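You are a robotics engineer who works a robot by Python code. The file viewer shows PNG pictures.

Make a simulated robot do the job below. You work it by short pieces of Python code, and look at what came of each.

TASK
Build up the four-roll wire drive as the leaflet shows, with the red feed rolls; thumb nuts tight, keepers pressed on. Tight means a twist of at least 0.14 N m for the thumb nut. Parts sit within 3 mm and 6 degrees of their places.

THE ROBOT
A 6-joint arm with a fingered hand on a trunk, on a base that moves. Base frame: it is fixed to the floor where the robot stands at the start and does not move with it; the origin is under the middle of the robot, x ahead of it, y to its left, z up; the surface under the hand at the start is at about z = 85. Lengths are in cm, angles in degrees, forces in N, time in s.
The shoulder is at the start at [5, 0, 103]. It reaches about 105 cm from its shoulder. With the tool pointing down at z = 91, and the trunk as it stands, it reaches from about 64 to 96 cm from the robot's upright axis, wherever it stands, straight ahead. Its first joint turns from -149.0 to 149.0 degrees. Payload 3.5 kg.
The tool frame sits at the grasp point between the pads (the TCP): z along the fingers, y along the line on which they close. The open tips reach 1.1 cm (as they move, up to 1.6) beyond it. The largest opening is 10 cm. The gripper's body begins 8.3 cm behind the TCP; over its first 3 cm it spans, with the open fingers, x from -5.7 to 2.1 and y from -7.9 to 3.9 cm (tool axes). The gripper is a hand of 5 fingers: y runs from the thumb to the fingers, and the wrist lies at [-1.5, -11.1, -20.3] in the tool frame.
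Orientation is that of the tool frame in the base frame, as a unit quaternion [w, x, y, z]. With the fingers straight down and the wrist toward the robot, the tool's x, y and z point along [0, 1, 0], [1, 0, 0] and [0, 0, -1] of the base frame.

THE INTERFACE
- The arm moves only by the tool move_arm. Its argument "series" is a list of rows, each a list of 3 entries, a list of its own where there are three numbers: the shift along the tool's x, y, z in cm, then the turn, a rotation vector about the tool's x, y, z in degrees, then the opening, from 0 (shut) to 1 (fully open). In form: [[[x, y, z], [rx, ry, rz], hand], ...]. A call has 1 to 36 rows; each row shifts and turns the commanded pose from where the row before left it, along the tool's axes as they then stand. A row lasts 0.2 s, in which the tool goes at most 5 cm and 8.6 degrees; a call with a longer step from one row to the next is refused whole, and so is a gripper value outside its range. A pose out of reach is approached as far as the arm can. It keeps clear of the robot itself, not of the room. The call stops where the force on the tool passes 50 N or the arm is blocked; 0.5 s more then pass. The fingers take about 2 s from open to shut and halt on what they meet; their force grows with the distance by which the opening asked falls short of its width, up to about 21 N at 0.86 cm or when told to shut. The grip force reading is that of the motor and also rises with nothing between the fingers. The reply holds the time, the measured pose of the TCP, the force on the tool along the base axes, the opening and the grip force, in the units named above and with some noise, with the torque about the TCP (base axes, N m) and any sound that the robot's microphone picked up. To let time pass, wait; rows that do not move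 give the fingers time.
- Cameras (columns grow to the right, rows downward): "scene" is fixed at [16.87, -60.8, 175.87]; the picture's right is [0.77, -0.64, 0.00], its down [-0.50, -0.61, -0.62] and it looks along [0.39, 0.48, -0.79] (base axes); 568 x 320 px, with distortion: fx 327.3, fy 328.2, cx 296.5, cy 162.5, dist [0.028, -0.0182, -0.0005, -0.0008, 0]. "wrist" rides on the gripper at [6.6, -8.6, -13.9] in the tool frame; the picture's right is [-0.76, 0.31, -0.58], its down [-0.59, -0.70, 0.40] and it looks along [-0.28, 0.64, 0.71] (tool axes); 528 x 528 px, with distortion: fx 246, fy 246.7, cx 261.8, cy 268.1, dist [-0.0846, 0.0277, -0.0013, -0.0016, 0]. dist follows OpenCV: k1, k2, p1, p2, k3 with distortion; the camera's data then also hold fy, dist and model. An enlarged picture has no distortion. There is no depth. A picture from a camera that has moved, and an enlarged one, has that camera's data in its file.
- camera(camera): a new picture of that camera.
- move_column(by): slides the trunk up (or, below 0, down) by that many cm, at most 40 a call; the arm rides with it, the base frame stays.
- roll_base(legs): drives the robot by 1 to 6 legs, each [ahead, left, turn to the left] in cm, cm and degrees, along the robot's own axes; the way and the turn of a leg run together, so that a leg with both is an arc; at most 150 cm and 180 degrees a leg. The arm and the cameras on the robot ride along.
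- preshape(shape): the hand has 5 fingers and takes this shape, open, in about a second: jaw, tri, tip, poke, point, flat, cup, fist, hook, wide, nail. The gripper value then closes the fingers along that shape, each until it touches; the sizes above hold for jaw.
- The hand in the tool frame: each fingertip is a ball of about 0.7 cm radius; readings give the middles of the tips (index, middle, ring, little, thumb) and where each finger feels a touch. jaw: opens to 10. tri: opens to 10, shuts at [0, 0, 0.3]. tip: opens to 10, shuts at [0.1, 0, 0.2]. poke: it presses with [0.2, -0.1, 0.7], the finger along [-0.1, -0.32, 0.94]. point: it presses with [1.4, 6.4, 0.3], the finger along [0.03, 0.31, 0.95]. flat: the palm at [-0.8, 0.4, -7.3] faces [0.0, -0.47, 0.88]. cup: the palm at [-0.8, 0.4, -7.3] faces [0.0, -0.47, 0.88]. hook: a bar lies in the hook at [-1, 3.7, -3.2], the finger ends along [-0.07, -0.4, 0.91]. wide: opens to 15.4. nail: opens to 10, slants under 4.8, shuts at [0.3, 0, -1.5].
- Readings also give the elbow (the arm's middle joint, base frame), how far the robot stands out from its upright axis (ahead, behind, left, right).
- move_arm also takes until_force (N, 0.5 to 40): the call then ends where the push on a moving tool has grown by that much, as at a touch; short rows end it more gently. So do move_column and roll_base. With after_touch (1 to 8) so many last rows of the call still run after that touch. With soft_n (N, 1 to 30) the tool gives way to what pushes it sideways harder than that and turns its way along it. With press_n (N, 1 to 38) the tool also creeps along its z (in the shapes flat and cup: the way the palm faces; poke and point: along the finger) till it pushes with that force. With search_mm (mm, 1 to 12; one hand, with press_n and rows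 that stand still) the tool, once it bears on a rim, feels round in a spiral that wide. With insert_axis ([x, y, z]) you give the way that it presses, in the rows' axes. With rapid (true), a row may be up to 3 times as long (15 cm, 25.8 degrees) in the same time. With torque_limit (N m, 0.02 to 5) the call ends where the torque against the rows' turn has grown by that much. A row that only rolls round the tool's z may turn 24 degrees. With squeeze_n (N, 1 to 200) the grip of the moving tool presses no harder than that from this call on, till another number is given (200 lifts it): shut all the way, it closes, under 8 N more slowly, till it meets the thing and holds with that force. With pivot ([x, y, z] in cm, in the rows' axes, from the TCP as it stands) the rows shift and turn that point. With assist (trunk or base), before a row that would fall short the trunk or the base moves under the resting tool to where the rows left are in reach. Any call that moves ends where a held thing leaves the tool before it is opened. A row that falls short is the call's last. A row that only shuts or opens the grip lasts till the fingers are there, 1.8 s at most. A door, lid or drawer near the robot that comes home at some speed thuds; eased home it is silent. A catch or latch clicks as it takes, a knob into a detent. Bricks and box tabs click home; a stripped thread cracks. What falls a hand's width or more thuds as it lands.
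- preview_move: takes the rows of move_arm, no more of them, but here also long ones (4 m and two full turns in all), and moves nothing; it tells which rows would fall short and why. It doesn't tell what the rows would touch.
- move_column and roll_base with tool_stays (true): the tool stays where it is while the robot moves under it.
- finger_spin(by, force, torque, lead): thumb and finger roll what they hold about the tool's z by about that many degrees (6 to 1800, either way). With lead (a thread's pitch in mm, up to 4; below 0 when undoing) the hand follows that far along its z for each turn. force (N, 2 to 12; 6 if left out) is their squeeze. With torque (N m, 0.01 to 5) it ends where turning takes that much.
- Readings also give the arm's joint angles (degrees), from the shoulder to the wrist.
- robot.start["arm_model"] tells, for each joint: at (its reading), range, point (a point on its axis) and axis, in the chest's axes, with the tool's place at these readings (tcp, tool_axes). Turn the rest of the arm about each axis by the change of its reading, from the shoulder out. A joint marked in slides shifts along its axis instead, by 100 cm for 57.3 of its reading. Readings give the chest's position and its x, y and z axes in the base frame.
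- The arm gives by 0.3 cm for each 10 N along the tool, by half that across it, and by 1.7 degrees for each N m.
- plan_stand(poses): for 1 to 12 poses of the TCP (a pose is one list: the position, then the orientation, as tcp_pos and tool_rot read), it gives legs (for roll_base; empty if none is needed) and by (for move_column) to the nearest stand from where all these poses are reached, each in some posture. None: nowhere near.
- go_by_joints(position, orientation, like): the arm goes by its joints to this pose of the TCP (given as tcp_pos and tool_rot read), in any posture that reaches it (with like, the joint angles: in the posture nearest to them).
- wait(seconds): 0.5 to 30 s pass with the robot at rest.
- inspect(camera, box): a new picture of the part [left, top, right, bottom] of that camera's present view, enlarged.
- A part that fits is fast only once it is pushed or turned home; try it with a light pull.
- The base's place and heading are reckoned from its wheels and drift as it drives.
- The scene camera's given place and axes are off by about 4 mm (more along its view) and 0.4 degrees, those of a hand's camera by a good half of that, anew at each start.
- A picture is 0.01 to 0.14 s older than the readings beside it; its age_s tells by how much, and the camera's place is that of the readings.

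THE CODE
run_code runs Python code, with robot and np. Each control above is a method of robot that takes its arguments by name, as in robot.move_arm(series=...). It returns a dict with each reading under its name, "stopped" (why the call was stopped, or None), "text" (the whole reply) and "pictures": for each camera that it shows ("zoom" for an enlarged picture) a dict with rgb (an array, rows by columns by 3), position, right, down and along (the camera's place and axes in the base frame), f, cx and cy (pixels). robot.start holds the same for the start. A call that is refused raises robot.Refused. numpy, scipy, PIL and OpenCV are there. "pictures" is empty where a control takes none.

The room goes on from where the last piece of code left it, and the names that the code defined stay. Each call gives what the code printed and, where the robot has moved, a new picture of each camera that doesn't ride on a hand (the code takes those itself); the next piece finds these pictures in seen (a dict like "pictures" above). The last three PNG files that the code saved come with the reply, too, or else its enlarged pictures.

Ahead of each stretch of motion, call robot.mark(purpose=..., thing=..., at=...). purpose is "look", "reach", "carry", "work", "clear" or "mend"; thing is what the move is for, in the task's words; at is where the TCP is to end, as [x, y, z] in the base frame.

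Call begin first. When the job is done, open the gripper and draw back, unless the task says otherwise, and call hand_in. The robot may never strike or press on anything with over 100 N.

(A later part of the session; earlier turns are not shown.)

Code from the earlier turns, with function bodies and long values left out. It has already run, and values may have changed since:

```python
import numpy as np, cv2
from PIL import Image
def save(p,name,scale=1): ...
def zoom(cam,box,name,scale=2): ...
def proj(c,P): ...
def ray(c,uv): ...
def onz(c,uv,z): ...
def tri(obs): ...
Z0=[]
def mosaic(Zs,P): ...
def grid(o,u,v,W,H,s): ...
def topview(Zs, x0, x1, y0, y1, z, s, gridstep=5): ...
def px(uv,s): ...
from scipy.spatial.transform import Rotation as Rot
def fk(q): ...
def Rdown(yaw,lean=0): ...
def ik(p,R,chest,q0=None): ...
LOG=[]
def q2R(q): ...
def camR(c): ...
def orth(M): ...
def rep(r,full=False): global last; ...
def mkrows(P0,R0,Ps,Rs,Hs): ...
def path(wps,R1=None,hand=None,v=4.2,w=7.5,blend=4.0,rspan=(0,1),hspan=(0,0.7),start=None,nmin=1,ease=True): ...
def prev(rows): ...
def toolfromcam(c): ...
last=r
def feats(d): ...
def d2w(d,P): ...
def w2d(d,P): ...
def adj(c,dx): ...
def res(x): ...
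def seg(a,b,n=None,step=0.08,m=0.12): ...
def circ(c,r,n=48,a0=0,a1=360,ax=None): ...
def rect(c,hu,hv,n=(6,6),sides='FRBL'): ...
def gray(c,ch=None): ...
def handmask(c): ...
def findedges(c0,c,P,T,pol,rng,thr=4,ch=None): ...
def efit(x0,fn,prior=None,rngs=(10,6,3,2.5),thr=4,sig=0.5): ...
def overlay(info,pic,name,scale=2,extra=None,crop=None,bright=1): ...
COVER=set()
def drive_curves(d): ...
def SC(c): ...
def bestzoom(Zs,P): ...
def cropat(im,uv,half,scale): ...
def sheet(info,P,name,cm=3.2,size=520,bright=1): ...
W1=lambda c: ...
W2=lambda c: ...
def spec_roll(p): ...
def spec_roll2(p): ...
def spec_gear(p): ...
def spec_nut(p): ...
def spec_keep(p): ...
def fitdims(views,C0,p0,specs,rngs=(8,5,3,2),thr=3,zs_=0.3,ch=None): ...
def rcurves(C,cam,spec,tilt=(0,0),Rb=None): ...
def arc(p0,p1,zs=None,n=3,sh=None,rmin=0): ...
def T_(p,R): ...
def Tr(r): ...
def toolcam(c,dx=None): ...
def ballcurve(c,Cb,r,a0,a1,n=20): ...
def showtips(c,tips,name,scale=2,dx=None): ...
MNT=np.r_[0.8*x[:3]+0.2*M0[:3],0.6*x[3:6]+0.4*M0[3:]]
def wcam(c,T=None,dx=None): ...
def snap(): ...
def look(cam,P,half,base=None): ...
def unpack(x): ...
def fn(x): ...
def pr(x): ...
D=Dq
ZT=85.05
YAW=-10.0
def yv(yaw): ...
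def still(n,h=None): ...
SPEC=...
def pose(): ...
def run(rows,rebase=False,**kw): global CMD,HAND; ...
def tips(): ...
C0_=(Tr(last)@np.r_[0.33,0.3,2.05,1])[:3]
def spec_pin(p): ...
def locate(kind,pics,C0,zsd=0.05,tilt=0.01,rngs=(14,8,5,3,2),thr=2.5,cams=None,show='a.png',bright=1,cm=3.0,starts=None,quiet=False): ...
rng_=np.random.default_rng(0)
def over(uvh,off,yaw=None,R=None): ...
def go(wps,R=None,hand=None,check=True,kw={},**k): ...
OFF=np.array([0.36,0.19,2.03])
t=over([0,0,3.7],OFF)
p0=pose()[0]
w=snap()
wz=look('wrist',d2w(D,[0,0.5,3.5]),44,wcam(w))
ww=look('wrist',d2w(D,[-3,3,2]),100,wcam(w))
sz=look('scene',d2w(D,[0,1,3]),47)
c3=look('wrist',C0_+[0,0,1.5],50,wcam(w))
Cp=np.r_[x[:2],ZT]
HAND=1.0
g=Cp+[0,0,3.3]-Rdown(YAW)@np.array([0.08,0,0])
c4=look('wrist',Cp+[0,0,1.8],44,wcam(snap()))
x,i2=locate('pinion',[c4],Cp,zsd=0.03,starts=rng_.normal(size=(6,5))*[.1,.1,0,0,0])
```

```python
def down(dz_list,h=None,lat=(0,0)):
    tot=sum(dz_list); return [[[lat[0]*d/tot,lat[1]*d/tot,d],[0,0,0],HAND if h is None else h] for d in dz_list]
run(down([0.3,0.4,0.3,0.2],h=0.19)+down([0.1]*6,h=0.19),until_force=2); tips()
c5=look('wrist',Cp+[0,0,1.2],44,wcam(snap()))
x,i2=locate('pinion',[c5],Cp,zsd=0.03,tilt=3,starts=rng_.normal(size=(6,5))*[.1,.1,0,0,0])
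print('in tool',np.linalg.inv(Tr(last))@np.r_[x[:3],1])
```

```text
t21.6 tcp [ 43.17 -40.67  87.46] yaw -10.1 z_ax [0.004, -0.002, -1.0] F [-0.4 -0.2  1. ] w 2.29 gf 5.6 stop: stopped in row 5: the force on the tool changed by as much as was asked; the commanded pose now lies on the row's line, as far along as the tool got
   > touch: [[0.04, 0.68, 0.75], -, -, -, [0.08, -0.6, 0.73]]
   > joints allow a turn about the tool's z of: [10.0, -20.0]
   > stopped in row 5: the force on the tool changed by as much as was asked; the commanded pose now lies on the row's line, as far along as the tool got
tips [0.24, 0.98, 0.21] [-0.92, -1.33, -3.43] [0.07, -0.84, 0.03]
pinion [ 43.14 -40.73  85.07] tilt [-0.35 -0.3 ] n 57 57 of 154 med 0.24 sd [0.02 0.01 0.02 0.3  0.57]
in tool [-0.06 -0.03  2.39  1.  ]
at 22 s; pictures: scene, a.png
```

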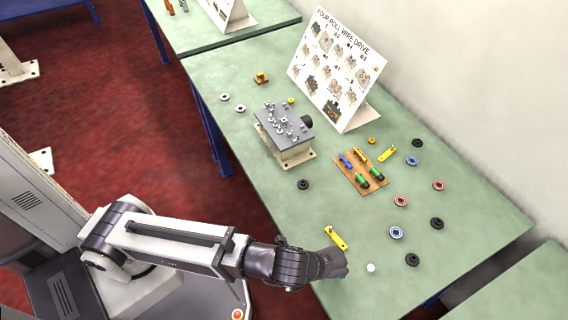

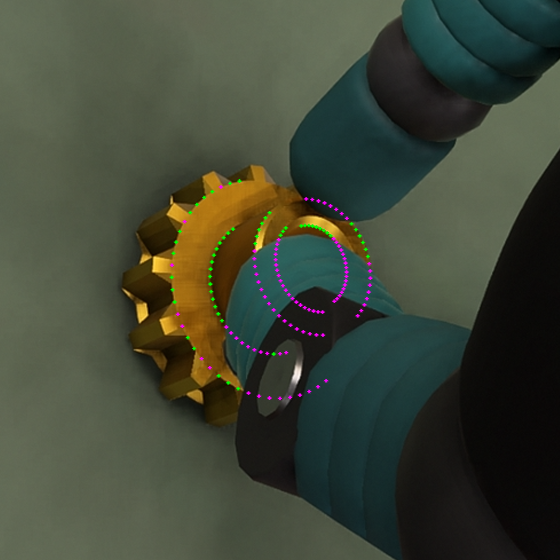

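```python
print(last['text'])
im0=showtips(c4,[[-0.01,1.97,0.45],[-0.85,-1.19,-3.31],0,0,[0.05,-2.62,0.38]],None,1.3,MNT)
run(still(4,0.3)); print(last['fingertips'])
w=snap(); c6=look('wrist',Cp+[0,0,1.8],60,wcam(w))
Image.fromarray(np.hstack([im0,showtips(c6,last['fingertips'],None,1.3,MNT)])).save('a.png'); save(w,'b.png',1.5)
```

```text
t: 21.6
tcp_pos: [43.17, -40.67, 87.46]
tool_rot: [0.002, 0.766, 0.642, 0.001]
force: [-0.4, -0.2, 1.0]
ft_torque: [-0.03, 0.01, -0.01]
gripper_width: 2.29
gripper_force: 5.6
shape: tip
fingertips: [[0.24, 0.98, 0.21], [-0.92, -1.33, -3.43], [-2.28, -1.83, -4.5], [-3.31, -1.6, -5.22], [0.07, -0.84, 0.03]]
touch: [[0.04, 0.68, 0.75], -, -, -, [0.08, -0.6, 0.73]]
joint angles: [56.1, 104.5, 0.0, 1.1, 26.4, -78.0, -45.5]
elbow: [26.53, -32.19, 105.43]
joints allow a turn about the tool's z of: [10.0, -20.0]
trunk travel left (down, up): [-44.8, 26.2]
robot x, y, heading: [-0.08, -0.04, 0.0]
stands out: [47.3, 31.0, 31.0, 47.2]
chest position: [-0.19, -0.06, 95.22]
chest axes: [[1.0, 0.0, 0.0012], [0.0, 1.0, 0.0002], [-0.0012, -0.0002, 1.0]]
stopped in row 5: the force on the tool changed by as much as was asked; the commanded pose now lies on the row's line, as far along as the tool got
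t22.9 tcp [ 43.17 -40.67  87.45] yaw -10.1 z_ax [0.004, -0.002, -1.0] F [ 0.5 -0.5 -0.1] w 3.34 gf 0.1 stop: None
   > mean force: [-0.08, -0.04, 0.4]
   > joints allow a turn about the tool's z of: [10.0, -20.0]
   read-cmd [ 0.    0.   -0.01] [0. 0. 0.]
[[-0.01, 2.2, 0.34], [-0.87, -1.25, -3.18], [-2.29, -1.63, -3.99], [-3.33, -1.65, -4.83], [-0.01, -2.32, 0.29]]
at 23 s; pictures: scene, a.png, b.png
```

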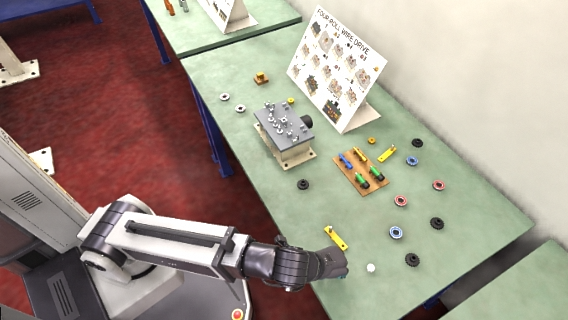

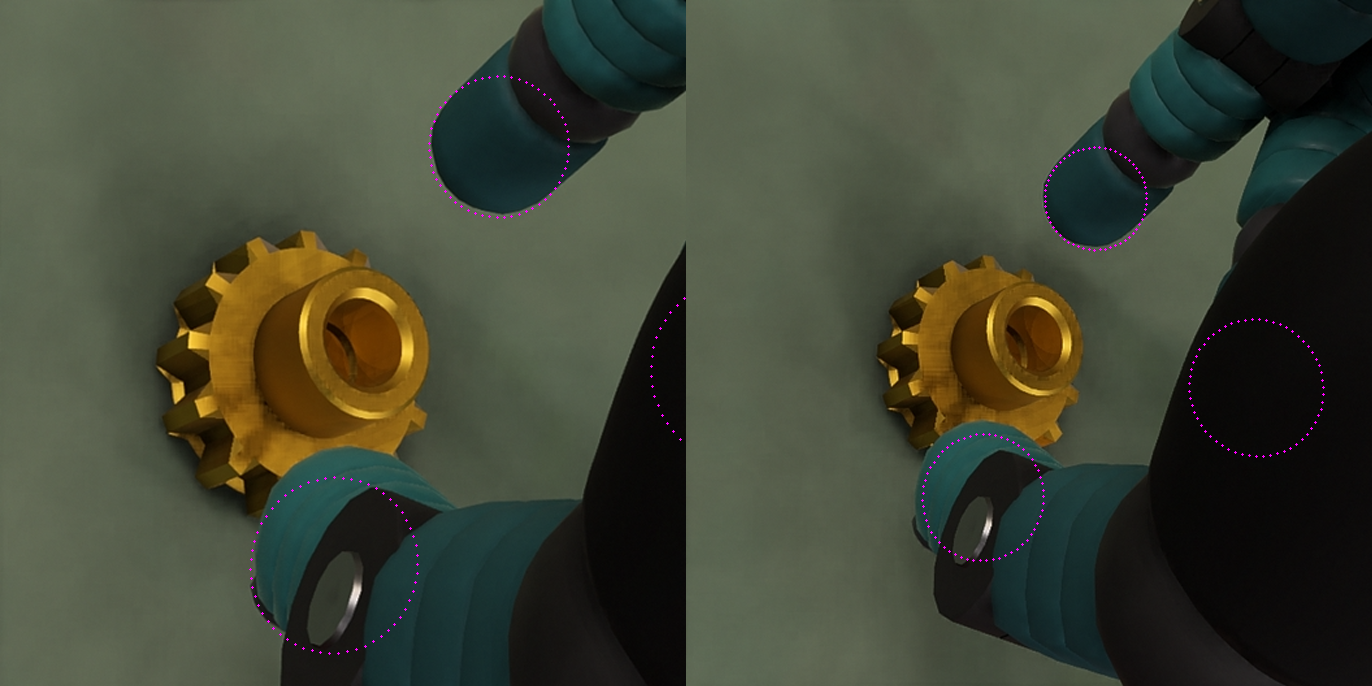

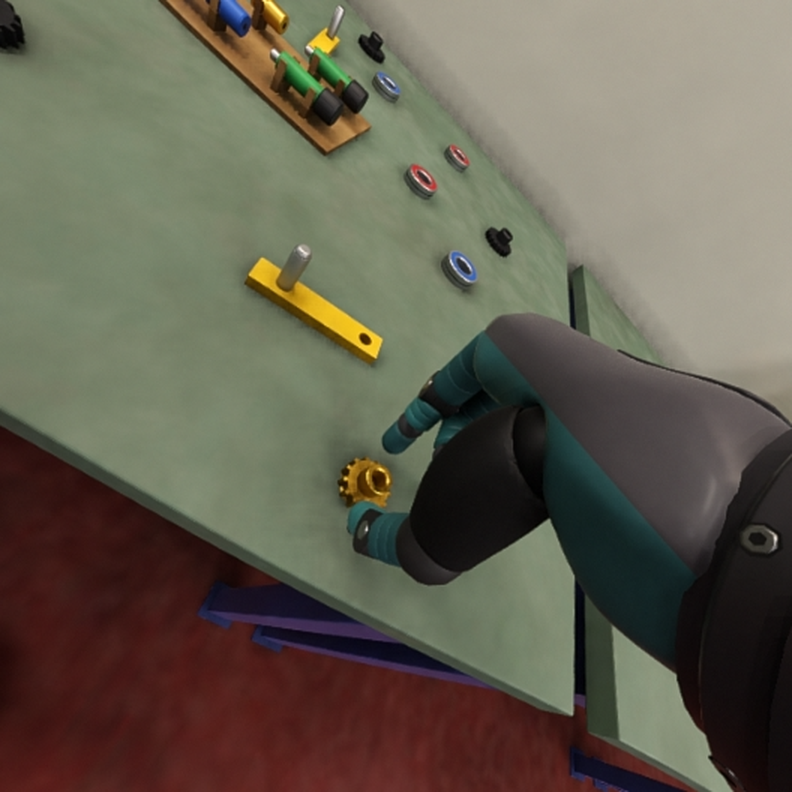

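```python
ZT=85.02
x,i2=locate('pinion',[c6],np.r_[Cp[:2],ZT],zsd=0.02,show=None)
pt=(np.linalg.inv(Tr(last))@np.r_[x[:3],1])[:3]; print('in tool',pt)
run(down([0.3,0.27],lat=(pt[0]-0.03,0))+still(1)); tips()
run(still(1,0.0),squeeze_n=8); tips()
c7=look('wrist',Cp+[0,0,1.2],44,wcam(snap()))
x,i2=locate('pinion',[c7],np.r_[Cp[:2],ZT],zsd=0.03,tilt=5,starts=rng_.normal(size=(10,5))*[.1,.1,0,2,2])
print('in tool',np.linalg.inv(Tr(last))@np.r_[x[:3],1])
```

```text
pinion [ 43.19 -40.73  85.05] tilt [-0. -0.] n 134 134 of 154 med 0.19 sd [0.01 0.01 0.01 0.01 0.01]
in tool [-0.06  0.02  2.4 ]
t23.7 tcp [ 43.05 -40.85  86.99] yaw -10.1 z_ax [0.004, -0.002, -1.0] F [0.2 0.6 0.1] w 3.34 gf 0.1 stop: None
   > joints allow a turn about the tool's z of: [10.0, -20.0]
   read-cmd [-0.11 -0.09  0.1 ] [ 0.    0.   -0.07]
tips [-0.01, 2.2, 0.34] [-0.87, -1.25, -3.18] [-0.01, -2.32, 0.29]
t25.6 tcp [ 43.07 -40.85  87.  ] yaw -10.1 z_ax [0.004, -0.002, -1.0] F [-0.6  0.2  0.4] w 1.27 gf 7.9 stop: None
   > mean force: [-0.14, 0.11, -0.11]
   > touch: [[0.1, 1.22, 0.39], -, -, -, [-0.11, -0.25, 0.31]]
   > joints allow a turn about the tool's z of: [10.0, -20.0]
   read-cmd [-0.09 -0.09  0.11] [0. 0. 0.]
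tips [-0.02, 1.77, 0.45] [-0.87, -1.25, -3.18] [0.05, -0.97, 0.28]
pinion [ 43.1  -40.35  85.02] tilt [4.7  0.89] n 33 33 of 154 med 0.16 sd [0.02 0.02 0.02 0.24 0.42]
in tool [ 0.5  -0.07  1.98  1.  ]
at 26 s; pictures: scene, a.png
```

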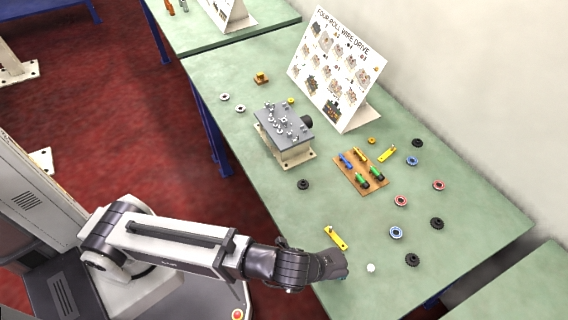

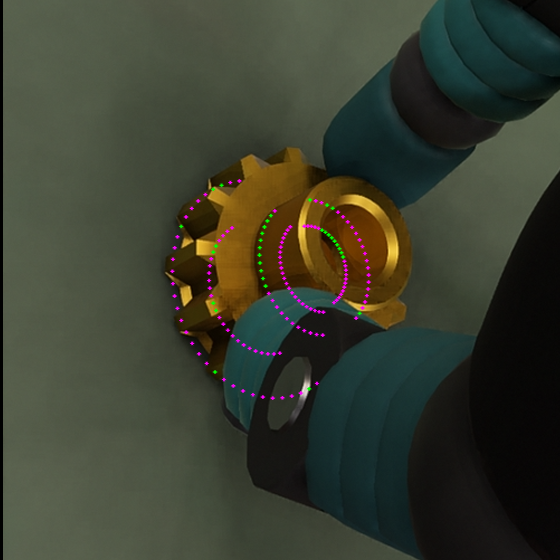

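```python
def held_guess(z):
    t=np.array(last['fingertips']); c=(t[0]+t[4])/2; return (Tr(last)@np.r_[c[0],c[1]+0.04,z,1])[:3]
def intool(P): return (np.linalg.inv(Tr(last))@np.r_[P[:3],1])[:3]
x,i2=locate('pinion',[c7],held_guess(1.98),zsd=0.05,tilt=5,starts=rng_.normal(size=(10,5))*[.1,.1,0,2,2])
print('in tool',intool(x))
robot.mark(purpose='carry',thing='pinion',at=over([0,0,0.8],intool(x)).tolist())
run(down([-0.3,-0.6,-0.8,-0.8])); tips()
c8=look('wrist',held_guess(1),44,wcam(snap()))
x,i2=locate('pinion',[c8],held_guess(1.98),zsd=0.1,tilt=5,starts=rng_.normal(size=(10,5))*[.1,.1,0,2,2],show='b.png')
print('in tool',intool(x))
```

```text
pinion [ 43.48 -40.82  85.21] tilt [-0.11 -0.17] n 100 98 of 154 med 0.19 sd [0.02 0.01 0.02 0.16 0.27]
in tool [0.1  0.39 1.79]
t26.9 tcp [ 43.14 -40.81  89.26] yaw -10.1 z_ax [0.004, -0.002, -1.0] F [ 0.2  0.6 -0.3] w 1.45 gf 8.0 stop: None
   > touch: [[0.12, 1.18, 0.31], -, -, -, [0.07, -0.13, 0.3]]
   > joints allow a turn about the tool's z of: [20.0, -20.0]
   read-cmd [-0.01 -0.06 -0.13] [ 0.    0.   -0.07]
tips [-0.03, 1.68, 0.3] [-0.79, -1.55, -4.47] [-0.02, -0.75, 0.25]
pinion [ 43.6  -40.81  87.49] tilt [-0.92  1.66] n 90 89 of 154 med 0.28 sd [0.02 0.02 0.03 0.17 0.36]
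in tool [0.08 0.44 1.77]
at 27 s; pictures: scene, a.png, b.png
```

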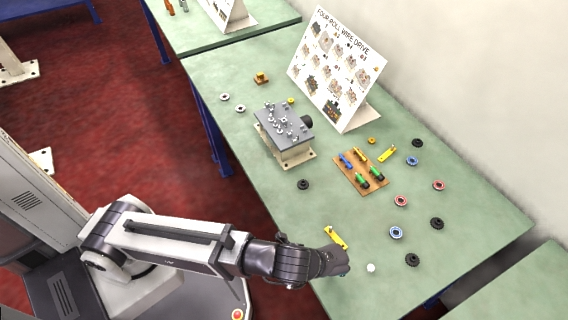

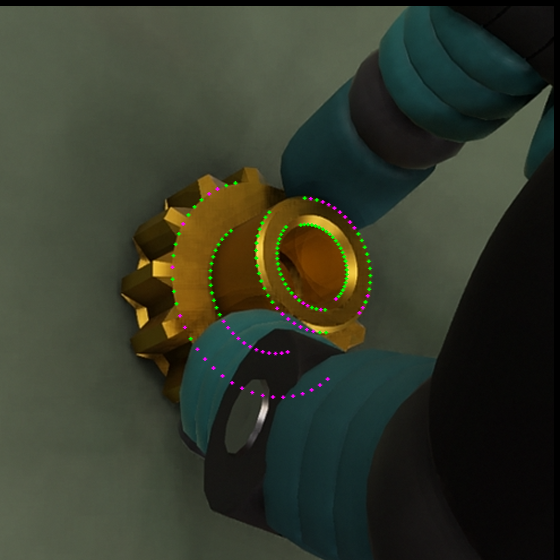

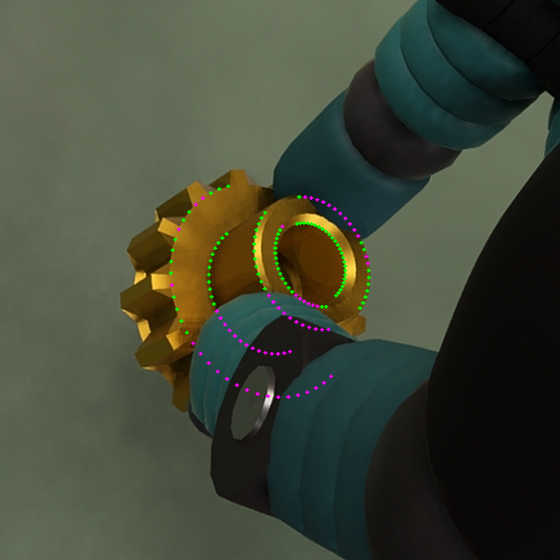

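```python
OFF=np.array([0.04,0.49,1.87])
t=over([0,0,3.6],OFF)
p0=pose()[0]
go([p0+[0,0,2]]+arc(p0,t,zs=[96,101.5,103.5],rmin=58.5)+[t+[0,0,3],t],Rdown(YAW),blend=5); tips()
def hoverpics(uvh,wide=(-2,3,2),half=100):
    w=snap(); wz=look('wrist',d2w(D,uvh),44,wcam(w)); ww=look('wrist',d2w(D,wide),half,wcam(w)); sz=look('scene',d2w(D,[uvh[0]*0.7,1+uvh[1]*0.7,3]),47)
    return wz,ww,sz
wz,ww,sz=hoverpics([0,0,3.5])
save(wz,'a.png',1.5); save(ww,'b.png',1.5); save(sz,'c.png',2)
```

```text
t31.5 tcp [60.84  5.24 99.25] yaw -10.3 z_ax [-0.004, -0.008, -1.0] F [ 0.  -0.5 -1. ] w 1.4 gf 7.6 stop: None
   > touch: [[0.07, 1.32, 0.34], -, -, -, [0.02, -0.2, 0.34]]
   > joints allow a turn about the tool's z of: [70.0, -70.0]
   read-cmd [ 0.09 -0.16 -0.23] [-0.47  0.2  -0.3 ]
tips [-0.03, 1.68, 0.3] [-0.86, -1.54, -4.83] [0.18, -0.83, 0.26]
at 31 s; pictures: scene, a.png, b.png, c.png
```

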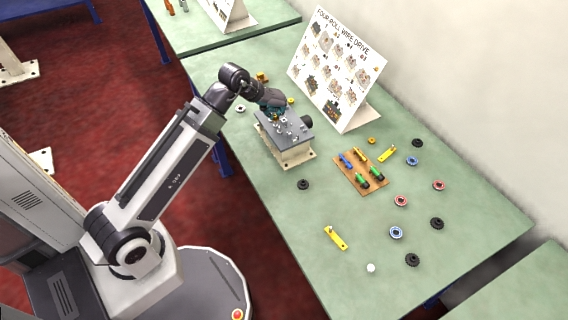

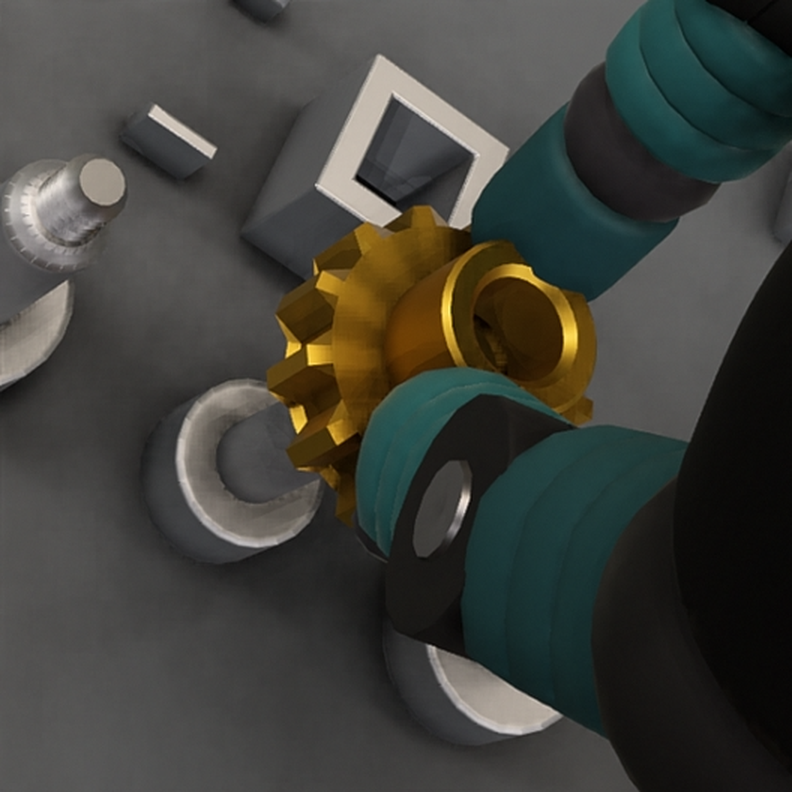

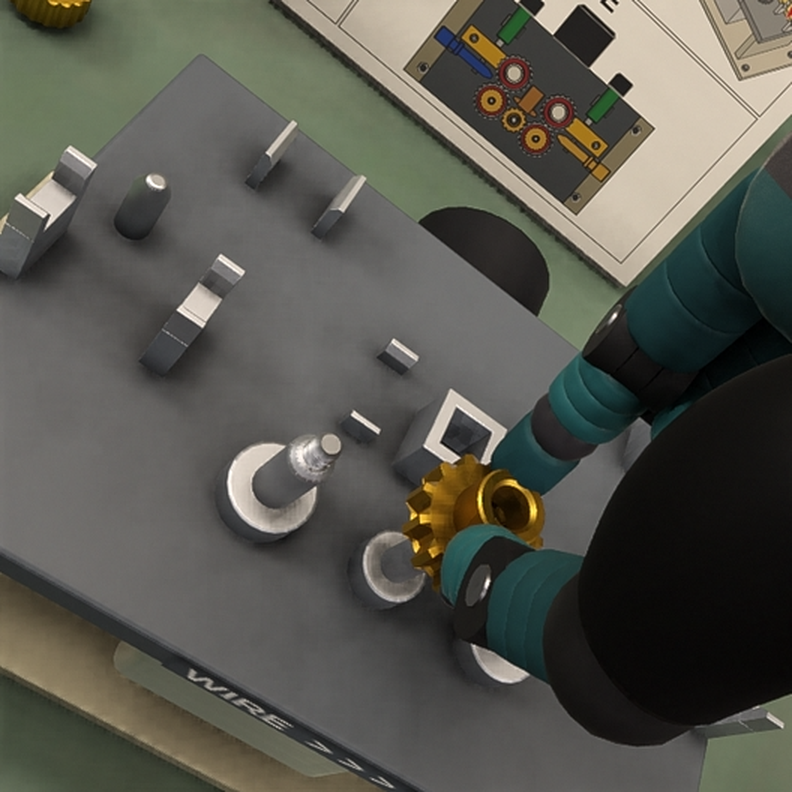

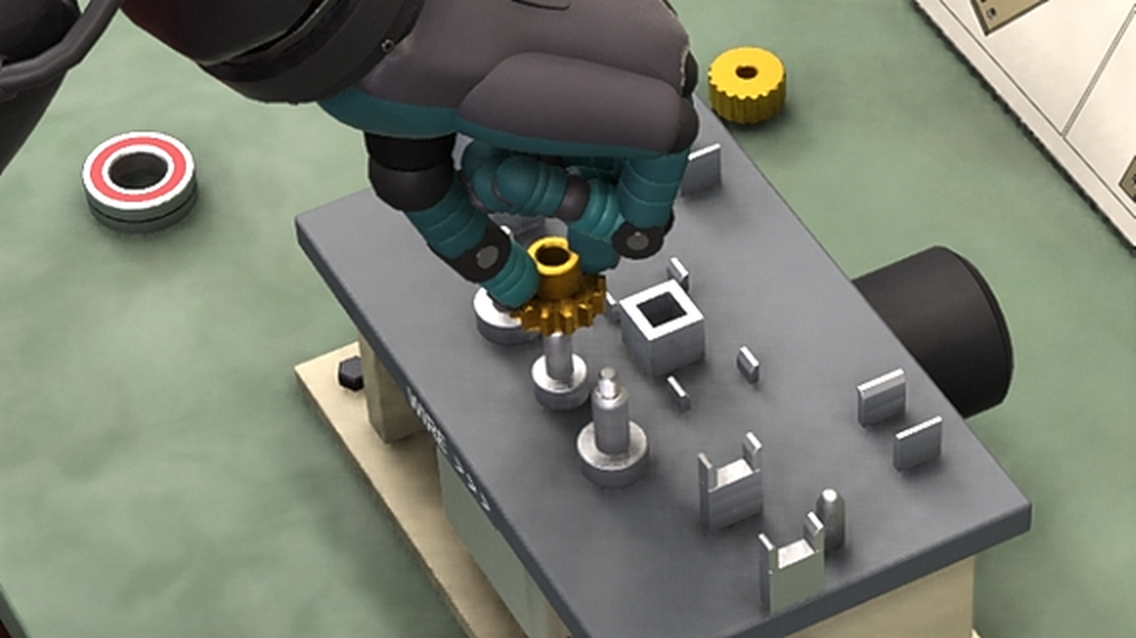

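```python
def register(pics,rngs=(8,5,3,2),sp=0.12,sa=0.15,show=None):
    P,T,pol=drive_curves(D)
    def fn(x): return [(c,wcam(c,dx=x),P,T,pol,None,min(1,c['f']/900)) for c in pics]
    x,info=efit(np.zeros(6),fn,lambda x:x/np.array([sp]*3+[sa]*3),rngs,thr=8)
    print('reg',x,info['n'],info['inl'],'med %.2f'%info['med'])
    if show: Image.fromarray(np.hstack([overlay(info,c,None,1.4) for c in pics])).save(show)
    return x
def measure(kind,wz,ww,sz,off,tilt=8,zsd=0.3,n=14,bright=1,cm=2.6,spread=(.12,.12,0.1,4,4),usescene=True,showreg=None):
    dx=register([wz,ww],show=showreg)
    C0=(Tr(last)@np.r_[off,1])[:3]
    pics=[wz,sz] if usescene else [wz]; cams=[wcam(wz,dx=dx),SC(sz)][:len(pics)]
    x,info=locate(kind,pics,C0,zsd=zsd,tilt=tilt,cams=cams,starts=np.vstack([np.zeros(5),rng_.normal(size=(n,5))*spread]),bright=bright,cm=cm)
    print('drive frame',w2d(D,x[:3]),' in tool',intool(x)); return x
x=measure('pinion',wz,ww,sz,OFF,showreg='b.png')
```

```text
reg [ 0.02 -0.01 -0.07 -0.04 -0.11  0.13] 354 353 med 0.19
pinion [61.24  5.31 97.53] tilt [-1.51  1.87] n 152 148 of 308 med 0.23 sd [0.01 0.01 0.01 0.18 0.28]
drive frame [0.04 0.01 3.52]  in tool [0.15 0.39 1.72]
at 31 s; pictures: b.png, a.png
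```

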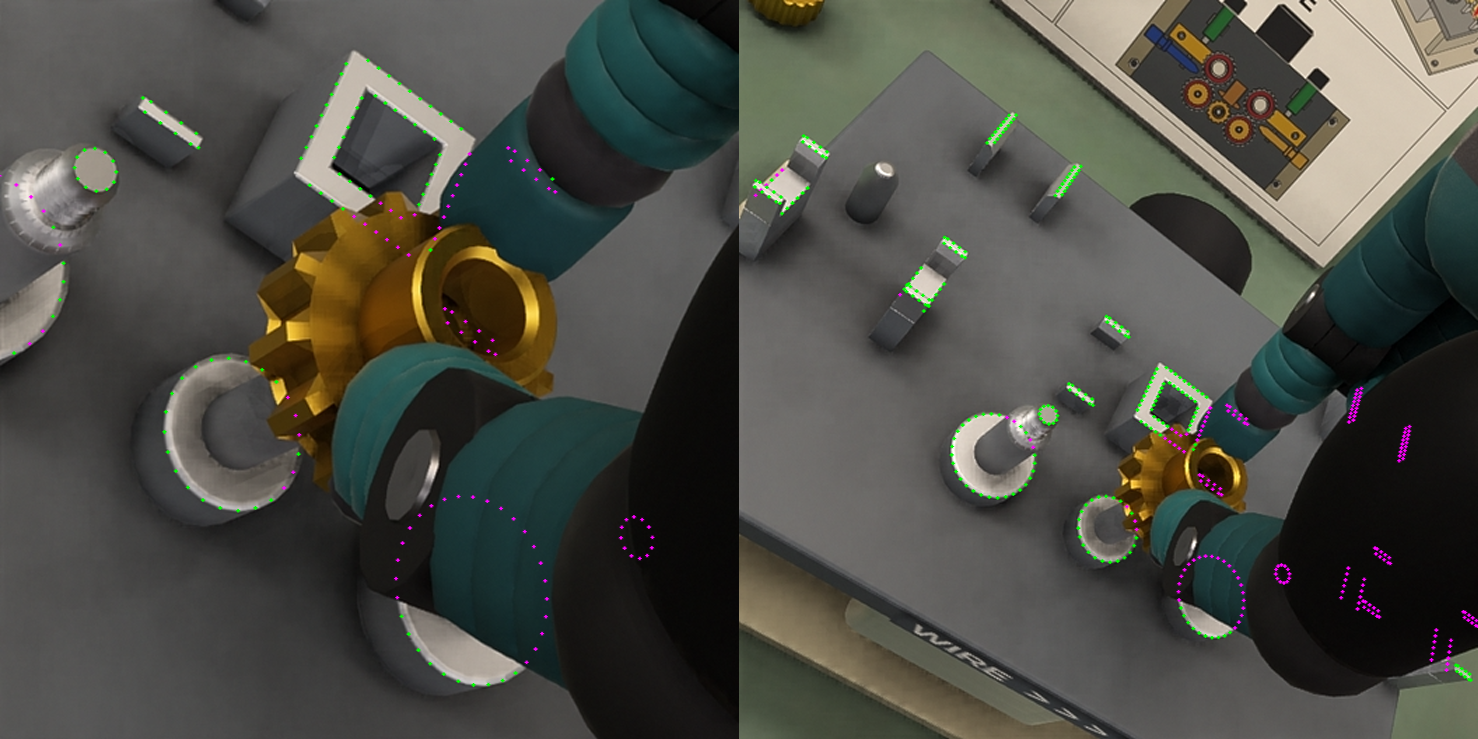

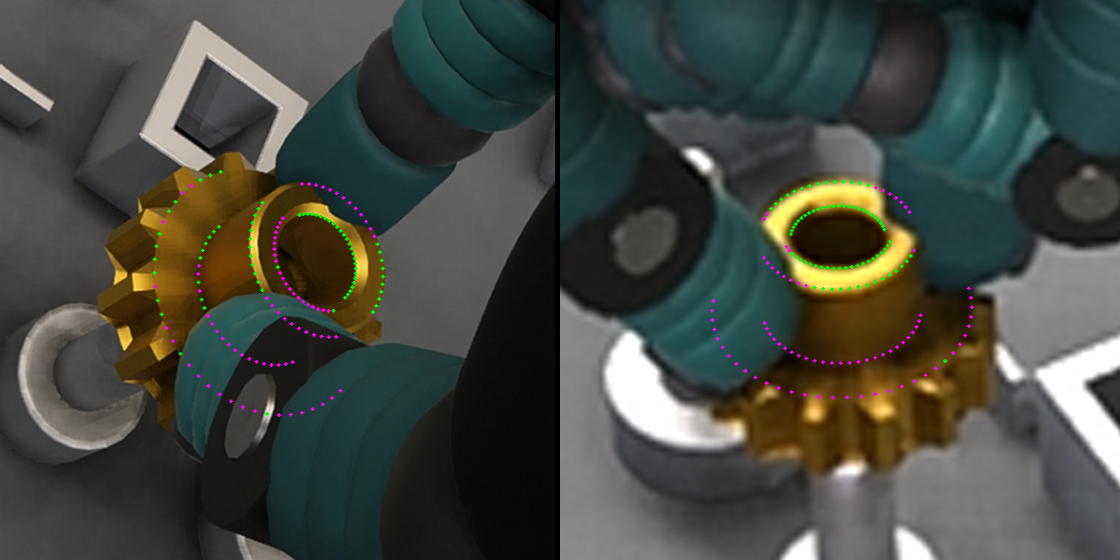

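```python
def duv(du,dv,dh=0): return d2w(D,[du,dv,dh])-d2w(D,[0,0,0])
def wrows(steps,h=None,rots=None):
    "rows from shifts given in base axes (and turns about base axes)"
    R=pose()[1];o=[]
    for i,s in enumerate(steps):
        rv=np.zeros(3) if rots is None or i>=len(rots) else np.array(rots[i],float)
        o.append([(R.T@np.array(s,float)).round(4).tolist(),(R.T@rv).round(4).tolist(),HAND if h is None else h]); R=Rot.from_rotvec(np.radians(rv)).as_matrix()@R
    return o
def dz(*a): return [np.array([0,0,-x],float) for x in a]
z0=last['tcp_pos'][2]
run(wrows([duv(-0.06,-0.05,-0.35)]+dz(0.4,0.3,0.25,0.25,0.3,0.3,0.3,0.25,0.15,0.1,0.1,0.1)),until_force=4); tips(); print('went',z0-last['tcp_pos'][2])
wz,ww,sz=hoverpics([0,0,1.5]); x=measure('pinion',wz,ww,sz,[0.15,0.39,1.72])
```

```text
t34.3 tcp [60.91  5.28 96.63] yaw -10.3 z_ax [-0.004, -0.008, -1.0] F [-0.3 -0.3  2.3] w 0.74 gf 8.1 stop: stopped in row 12: the force on the tool changed by as much as was asked; the commanded pose now lies on the row's line, as far along as the tool got
   > touch: [[0.02, 1.1, 0.33], -, -, -, [0.0, -0.28, 0.26]]
   > joints allow a turn about the tool's z of: [70.0, -70.0]
   > stopped in row 12: the force on the tool changed by as much as was asked; the commanded pose now lies on the row's line, as far along as the tool got
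tips [0.05, 1.56, 0.3] [-0.86, -1.54, -4.83] [-0.06, -0.83, 0.3]
went 2.6200000000000045
reg [ 0.03  0.07 -0.04 -0.01 -0.09  0.13] 263 263 med 0.21
pinion [61.25  5.33 94.85] tilt [-0.25 -0.88] n 129 128 of 308 med 0.24 sd [0.01 0.01 0.01 0.22 0.44]
drive frame [0.02 0.02 0.84]  in tool [0.13 0.33 1.78]
at 34 s; pictures: scene, a.png
```

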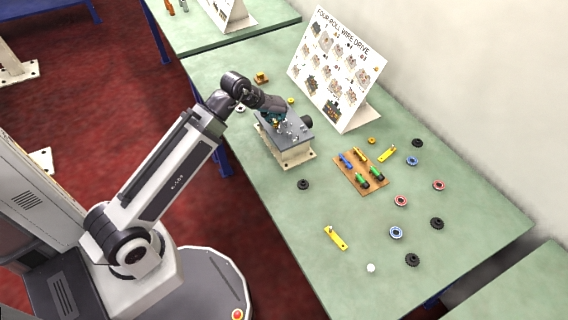

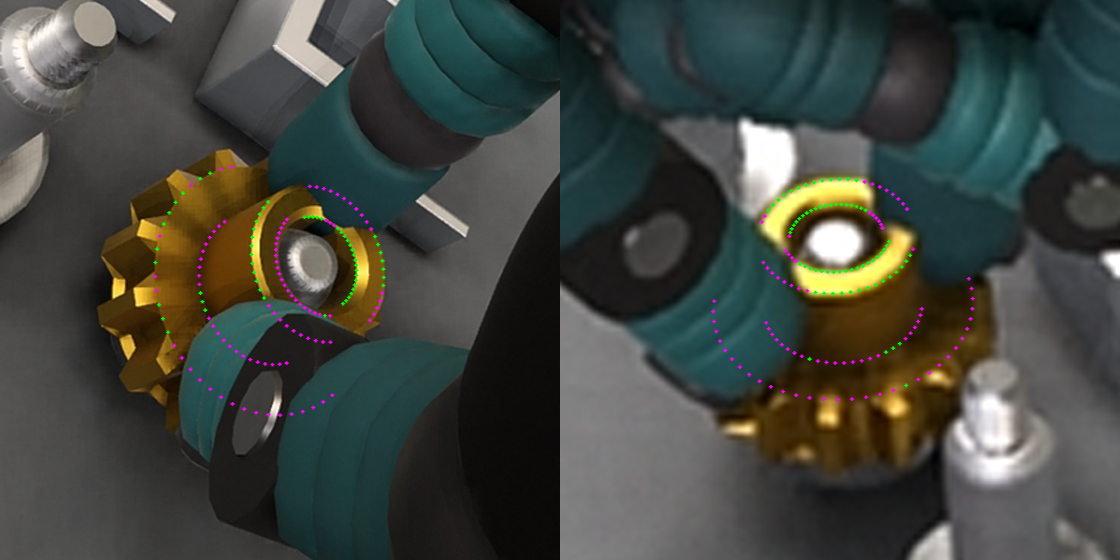

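```python
COVER.add('pinion')
PARTS={}
def findpart(kind,xy,name):
    z=bestzoom(Z0,[xy[0],xy[1],ZT+1]); spec,ch=SPEC[kind]
    x,info=locate(kind,[z],np.array([xy[0],xy[1],ZT]),zsd=0.005,starts=np.vstack([np.zeros(5),rng_.normal(size=(25,5))*[.35,.35,0,0,0]]),show=None,thr=1.5)
    PARTS[name]=x[:3]; return sheet(info,None,None,3,300,1.5)
ims=[findpart('gear',xy,n) for n,xy in dict(gA=(56.85,-14.6),gB=(64.4,-54.0),gC=(79.5,-51.6),gD=(101.3,-27.3)).items()]
ims2=[findpart('roll',xy,n) for n,xy in dict(r1=(61.0,28.5),r2=(59.9,38.5),r3=(77.1,-39.5),r4=(91.5,-43.6)).items()]
Image.fromarray(np.vstack([np.hstack(ims),np.hstack(ims2)])).save('c.png')
def hoverpose(C,yaw,h,offy=0.25):
    return np.r_[C[:2],ZT+h]-Rdown(yaw)@np.array([0.02,offy,0])
ch=np.array([-0.2,0,95.2])
for yw in (25,30,35,40,45): print(yw,ik(hoverpose(PARTS['gA'],yw,1.9),Rdown(yw),ch))
```

```text
gear [ 56.86 -14.58  85.02] tilt [-0. -0.] n 123 123 of 125 med 0.11 sd [0.01 0.01 0.   0.01 0.01]
gear [ 64.   -53.58  85.02] tilt [-0. -0.] n 119 119 of 125 med 0.15 sd [0.   0.   0.   0.01 0.01]
gear [ 78.9  -51.19  85.02] tilt [-0.  0.] n 109 109 of 125 med 0.16 sd [0.01 0.   0.   0.01 0.01]
gear [100.57 -27.22  85.02] tilt [-0.  0.] n 98 98 of 125 med 0.16 sd [0.01 0.01 0.   0.01 0.01]
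roll [61.03 28.58 85.02] tilt [-0.  0.] n 96 96 of 96 med 0.38 sd [0.01 0.02 0.   0.01 0.01]
roll [59.95 38.47 85.02] tilt [-0.  0.] n 96 96 of 96 med 0.38 sd [0.01 0.02 0.   0.01 0.01]
roll [ 76.42 -39.18  85.02] tilt [ 0. -0.] n 96 96 of 96 med 0.14 sd [0.01 0.   0.   0.01 0.01]
roll [ 90.62 -43.31  85.02] tilt [ 0. -0.] n 96 96 of 96 med 0.16 sd [0.01 0.   0.   0.01 0.01]
25 (array([ 25.99, 104.34,   0.  ,   0.34,  28.29, -80.21, -49.83]), array([121.01,  33.66,   0.59, 135.71,  34.79, 122.17]))
30 (array([ 26.56, 104.09,   0.  ,   0.83,  30.39, -82.64, -54.72]), array([120.44,  33.91,   1.44, 133.61,  32.36, 117.28]))
35 (array([ 27.03, 103.83,   0.  ,   1.34,  32.2 , -85.19, -59.41]), array([119.97,  34.17,   2.33, 131.8 ,  29.81, 112.59]))
40 (array([ 27.38, 103.58,   0.  ,   1.87,  33.74, -87.81, -63.92]), array([119.62,  34.42,   3.26, 130.26,  27.19, 108.08]))
45 (array([ 27.63, 103.33,   0.  ,   2.41,  35.02, -90.49, -68.27]), array([119.37,  34.67,   4.21, 128.98,  24.51, 103.73]))
at 34 s; pictures: c.png
```

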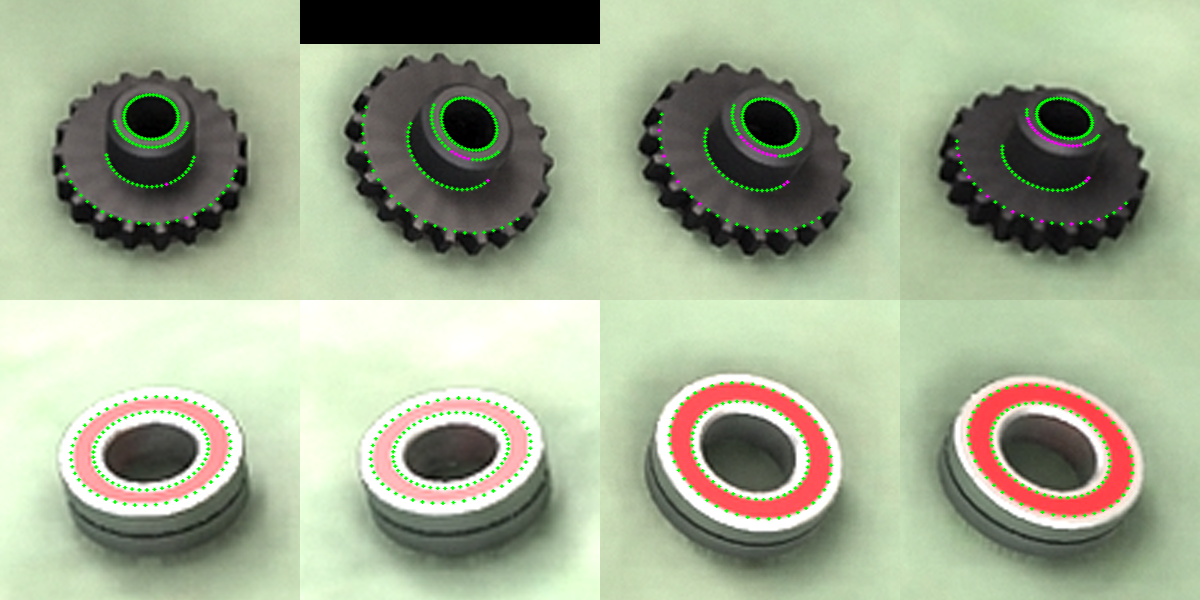

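```python
robot.mark(purpose='clear',thing='pinion',at=(pose()[0]+[0,0,4]).tolist())
run(still(1,0.32))
def hover_pick(kind,C,yaw,hand,via,h=4.2,offy=0.25,blend=5,rspan=(0.1,0.9),**k):
    t=hoverpose(C,yaw,h,offy)
    go(via+[t+[0,0,2.5],t],Rdown(yaw),hand=hand,blend=blend,rspan=rspan,**k); tips()
    c=look('wrist',C+[0,0,1.5],44,wcam(snap()))
    x,info=locate(kind,[c],np.r_[C[:2],ZT],zsd=0.02,starts=np.vstack([np.zeros(5),rng_.normal(size=(8,5))*[.15,.15,0,0,0]]),thr=1.5,bright=1.6 if kind=='gear' else 1)
    print('in tool',intool(x)); return x,c
robot.mark(purpose='reach',thing='first black gear',at=hoverpose(PARTS['gA'],38,1.9).tolist())
p0=pose()[0]
xg,cg=hover_pick('gear',PARTS['gA'],38,0.32,[p0+[0,0,5.5],[60.5,-7,101.5],[57.3,-14.5,96]],rspan=(0.12,0.7))
```

```text
t36.2 tcp [60.87  5.31 96.61] yaw -10.3 z_ax [-0.004, -0.008, -1.0] F [-0.9  1.3 -0.1] w 3.29 gf 0.0 stop: None
   > mean force: [-0.71, 0.15, 0.43]
   > touch: [[0.34, 2.93, 0.99], -, -, -, -]
   > joints allow a turn about the tool's z of: [70.0, -70.0]
   read-cmd [-0.04  0.03 -0.02] [0. 0. 0.]
t39.6 tcp [ 56.7  -14.77  89.1 ] yaw 38.2 z_ax [-0.002, 0.001, -1.0] F [-0.1  0.   0.2] w 3.2 gf 0.1 stop: None
   > joints allow a turn about the tool's z of: [20.0, 0.0]
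   read-cmd [ 0.02 -0.02 -0.12] [0.05 0.1  0.2 ]
tips [-0.1, 2.43, 0.37] [-0.95, -1.06, -3.15] [0.0, -2.42, 0.36]
gear [ 56.87 -14.71  85.01] tilt [-0. -0.] n 97 96 of 125 med 0.15 sd [0.01 0.   0.01 0.01 0.01]
in tool [-0.07  0.18  4.09]
at 40 s; pictures: scene, a.png
```

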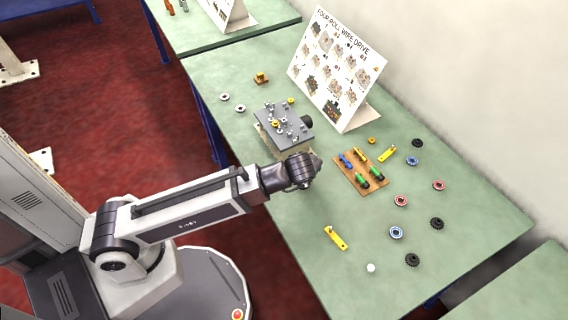

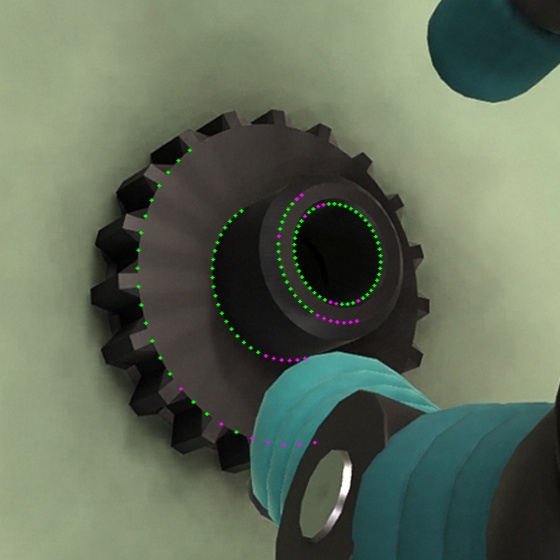

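```python
def descend(x,zfoot,offy=0.25,offx=0.0,h=None,prof=(0.25,0.35,0.25,0.15)):
    pt=intool(x); d=pt[2]-zfoot
    rows=[[[ (pt[0]-offx)*l,(pt[1]-offy)*l,d*f],[0,0,0],HAND if h is None else h] for f,l in zip(prof,(0.5,0.5,0,0))]
    run(rows); print('part in tool',intool(x))
def grip(kind,x,sq=8,zfoot=None,bright=1):
    run(still(1,0.0),squeeze_n=sq); tips()
    c=look('wrist',held_guess(1),44,wcam(snap()))
    x,info=locate(kind,[c],held_guess(intool(x)[2]),zsd=0.03,tilt=4,starts=np.vstack([np.zeros(5),rng_.normal(size=(10,5))*[.12,.12,0,1,1]]),thr=1.5,bright=bright,show='b.png')
    print('in tool',intool(x)); return intool(x)
descend(xg,1.95,offy=0.2)
if abs(intool(xg)[0])<0.15:
    OFF=grip('gear',xg,bright=1.6)
```

```text
t40.9 tcp [ 56.53 -14.64  86.85] yaw 38.2 z_ax [-0.002, 0.001, -1.0] F [-0.5  0.9  0.6] w 3.2 gf 0.3 stop: None
   > joints allow a turn about the tool's z of: [10.0, 0.0]
   read-cmd [-0.17  0.18 -0.23] [0.05 0.1  0.2 ]
part in tool [-0.27  0.23  1.84]
at 41 s; pictures: scene
```

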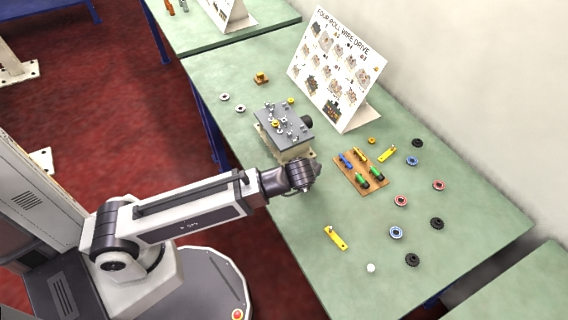

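```python
c=look('wrist',xg[:3]+[0,0,1.2],44,wcam(snap()))
x,info=locate('gear',[c],xg[:3],zsd=0.2,starts=np.vstack([np.zeros(5),rng_.normal(size=(10,5))*[.15,.15,0.05,0,0]]),thr=1.5,bright=1.6)
print('in tool',intool(x)); print(last['text'])
x,info=locate('gear',[cg],xg[:3],zsd=0.2,starts=np.vstack([np.zeros(5),rng_.normal(size=(10,5))*[.15,.15,0.05,0,0]]),thr=1.5,bright=1.6,show=None)
print(np.linalg.inv(cg['T'])@np.r_[x[:3],1]); print(LOG[-2]['joint angles'])
```

```text
gear [ 56.77 -14.62  84.89] tilt [0. 0.] n 77 77 of 125 med 0.14 sd [0.01 0.   0.01 0.01 0.01]
in tool [-0.14  0.2   1.96]
t: 40.9
tcp_pos: [56.53, -14.64, 86.85]
tool_rot: [-0.001, 0.437, 0.9, 0.0]
force: [-0.5, 0.9, 0.6]
ft_torque: [0.01, 0.01, 0.04]
gripper_width: 3.2
gripper_force: 0.3
shape: tip
fingertips: [[-0.1, 2.43, 0.37], [-0.95, -1.06, -3.15], [-2.45, -1.69, -4.08], [-3.25, -1.7, -4.97], [0.0, -2.42, 0.36]]
joint angles: [27.4, 103.6, 0.0, 1.6, 33.3, -87.0, -62.3]
elbow: [40.65, -18.45, 104.72]
joints allow a turn about the tool's z of: [10.0, 0.0]
trunk travel left (down, up): [-44.8, 26.2]
robot x, y, heading: [-0.08, -0.04, 0.0]
stands out: [62.2, 31.0, 31.0, 31.0]
chest position: [-0.14, -0.02, 95.23]
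chest axes: [[1.0, 0.0, 0.0009], [0.0, 1.0, -0.0002], [-0.0009, 0.0002, 1.0]]
gear [ 56.88 -14.71  85.  ] tilt [-0.  0.] n 98 96 of 125 med 0.15 sd [0.01 0.   0.01 0.01 0.01]
[-0.07  0.18  4.1   1.  ]
[27.4, 105.9, 0.0, 2.0, 33.3, -88.9, -61.1]
at 41 s; pictures: a.png
```

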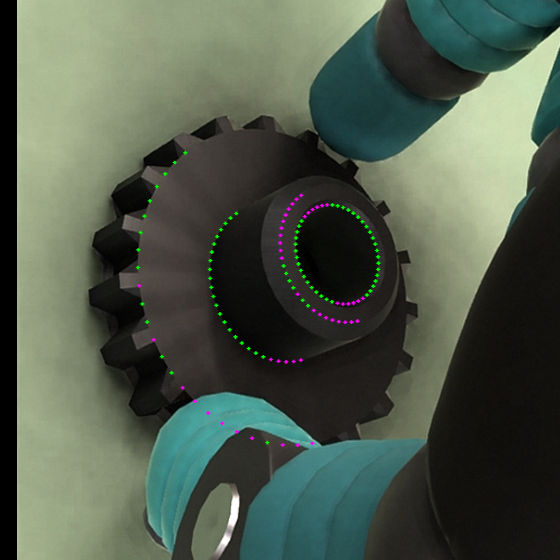

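```python
OFF=grip('gear',x,bright=1.6)
def carry(thing,uvh,hover,OFF,via,yaw=None,lift=3,blend=5,**k):
    yaw=YAW if yaw is None else yaw
    t=over([uvh[0],uvh[1],hover],OFF,yaw); robot.mark(purpose='carry',thing=thing,at=over(uvh,OFF,yaw).tolist())
    p0=pose()[0]
    r=run(wrows(dz(-0.3,-0.7)))  if k.pop('slow',False) else None
    r=go([p0+[0,0,lift]]+via+[t+[0,0,2.5],t],Rdown(yaw),blend=blend,**k); tips(); return r
r=carry('first black gear',[-3.2,0,0.8],4.5,OFF,[[57.6,-14.3,99],[60.5,-6,103.5]],rspan=(0.3,0.85))
if not r['stopped']:
    wz,ww,sz=hoverpics([-3.2,0,4.5],wide=(-4,3,2)); x=measure('gear',wz,ww,sz,OFF,bright=1.6)
```

```text
t42.4 tcp [ 56.53 -14.68  86.85] yaw 38.2 z_ax [-0.002, 0.001, -1.0] F [0.2 0.9 0.6] w 2.16 gf 7.7 stop: None
   > mean force: [0.01, -0.01, 0.1]
   > touch: [[0.07, 1.09, 0.29], -, -, -, [0.05, -0.71, 0.3]]
   > joints allow a turn about the tool's z of: [10.0, 0.0]
   read-cmd [-0.17  0.14 -0.23] [0.05 0.1  0.2 ]
tips [0.12, 1.47, 0.3] [-0.88, -1.38, -3.85] [0.03, -1.23, 0.12]
gear [ 56.75 -14.62  84.96] tilt [-1.75 -1.1 ] n 63 63 of 125 med 0.15 sd [0.01 0.01 0.01 0.27 0.23]
in tool [-0.1   0.21  1.89]
t45.5 tcp [ 61.51   9.   100.46] yaw -9.7 z_ax [0.002, 0.004, -1.0] F [ 0.5  0.8 -1. ] w 2.12 gf 7.8 stop: None
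   > touch: [[0.09, 1.05, 0.31], -, -, -, [0.1, -0.68, 0.21]]
   > joints allow a turn about the tool's z of: [70.0, -70.0]
   read-cmd [-0.09  0.36  0.05] [ 0.24 -0.1   0.34]
tips [0.12, 1.47, 0.3] [-0.83, -1.43, -4.86] [0.03, -1.23, 0.12]
reg [ 0.01  0.01  0.11 -0.15  0.09  0.04] 252 248 med 0.14
gear [61.66  8.77 98.52] tilt [-2.72  1.3 ] n 137 137 of 250 med 0.18 sd [0.01 0.01 0.01 0.2  0.27]
drive frame [-3.44 -0.18  4.51]  in tool [-0.2   0.19  1.93]
at 46 s; pictures: scene, b.png, a.png
```

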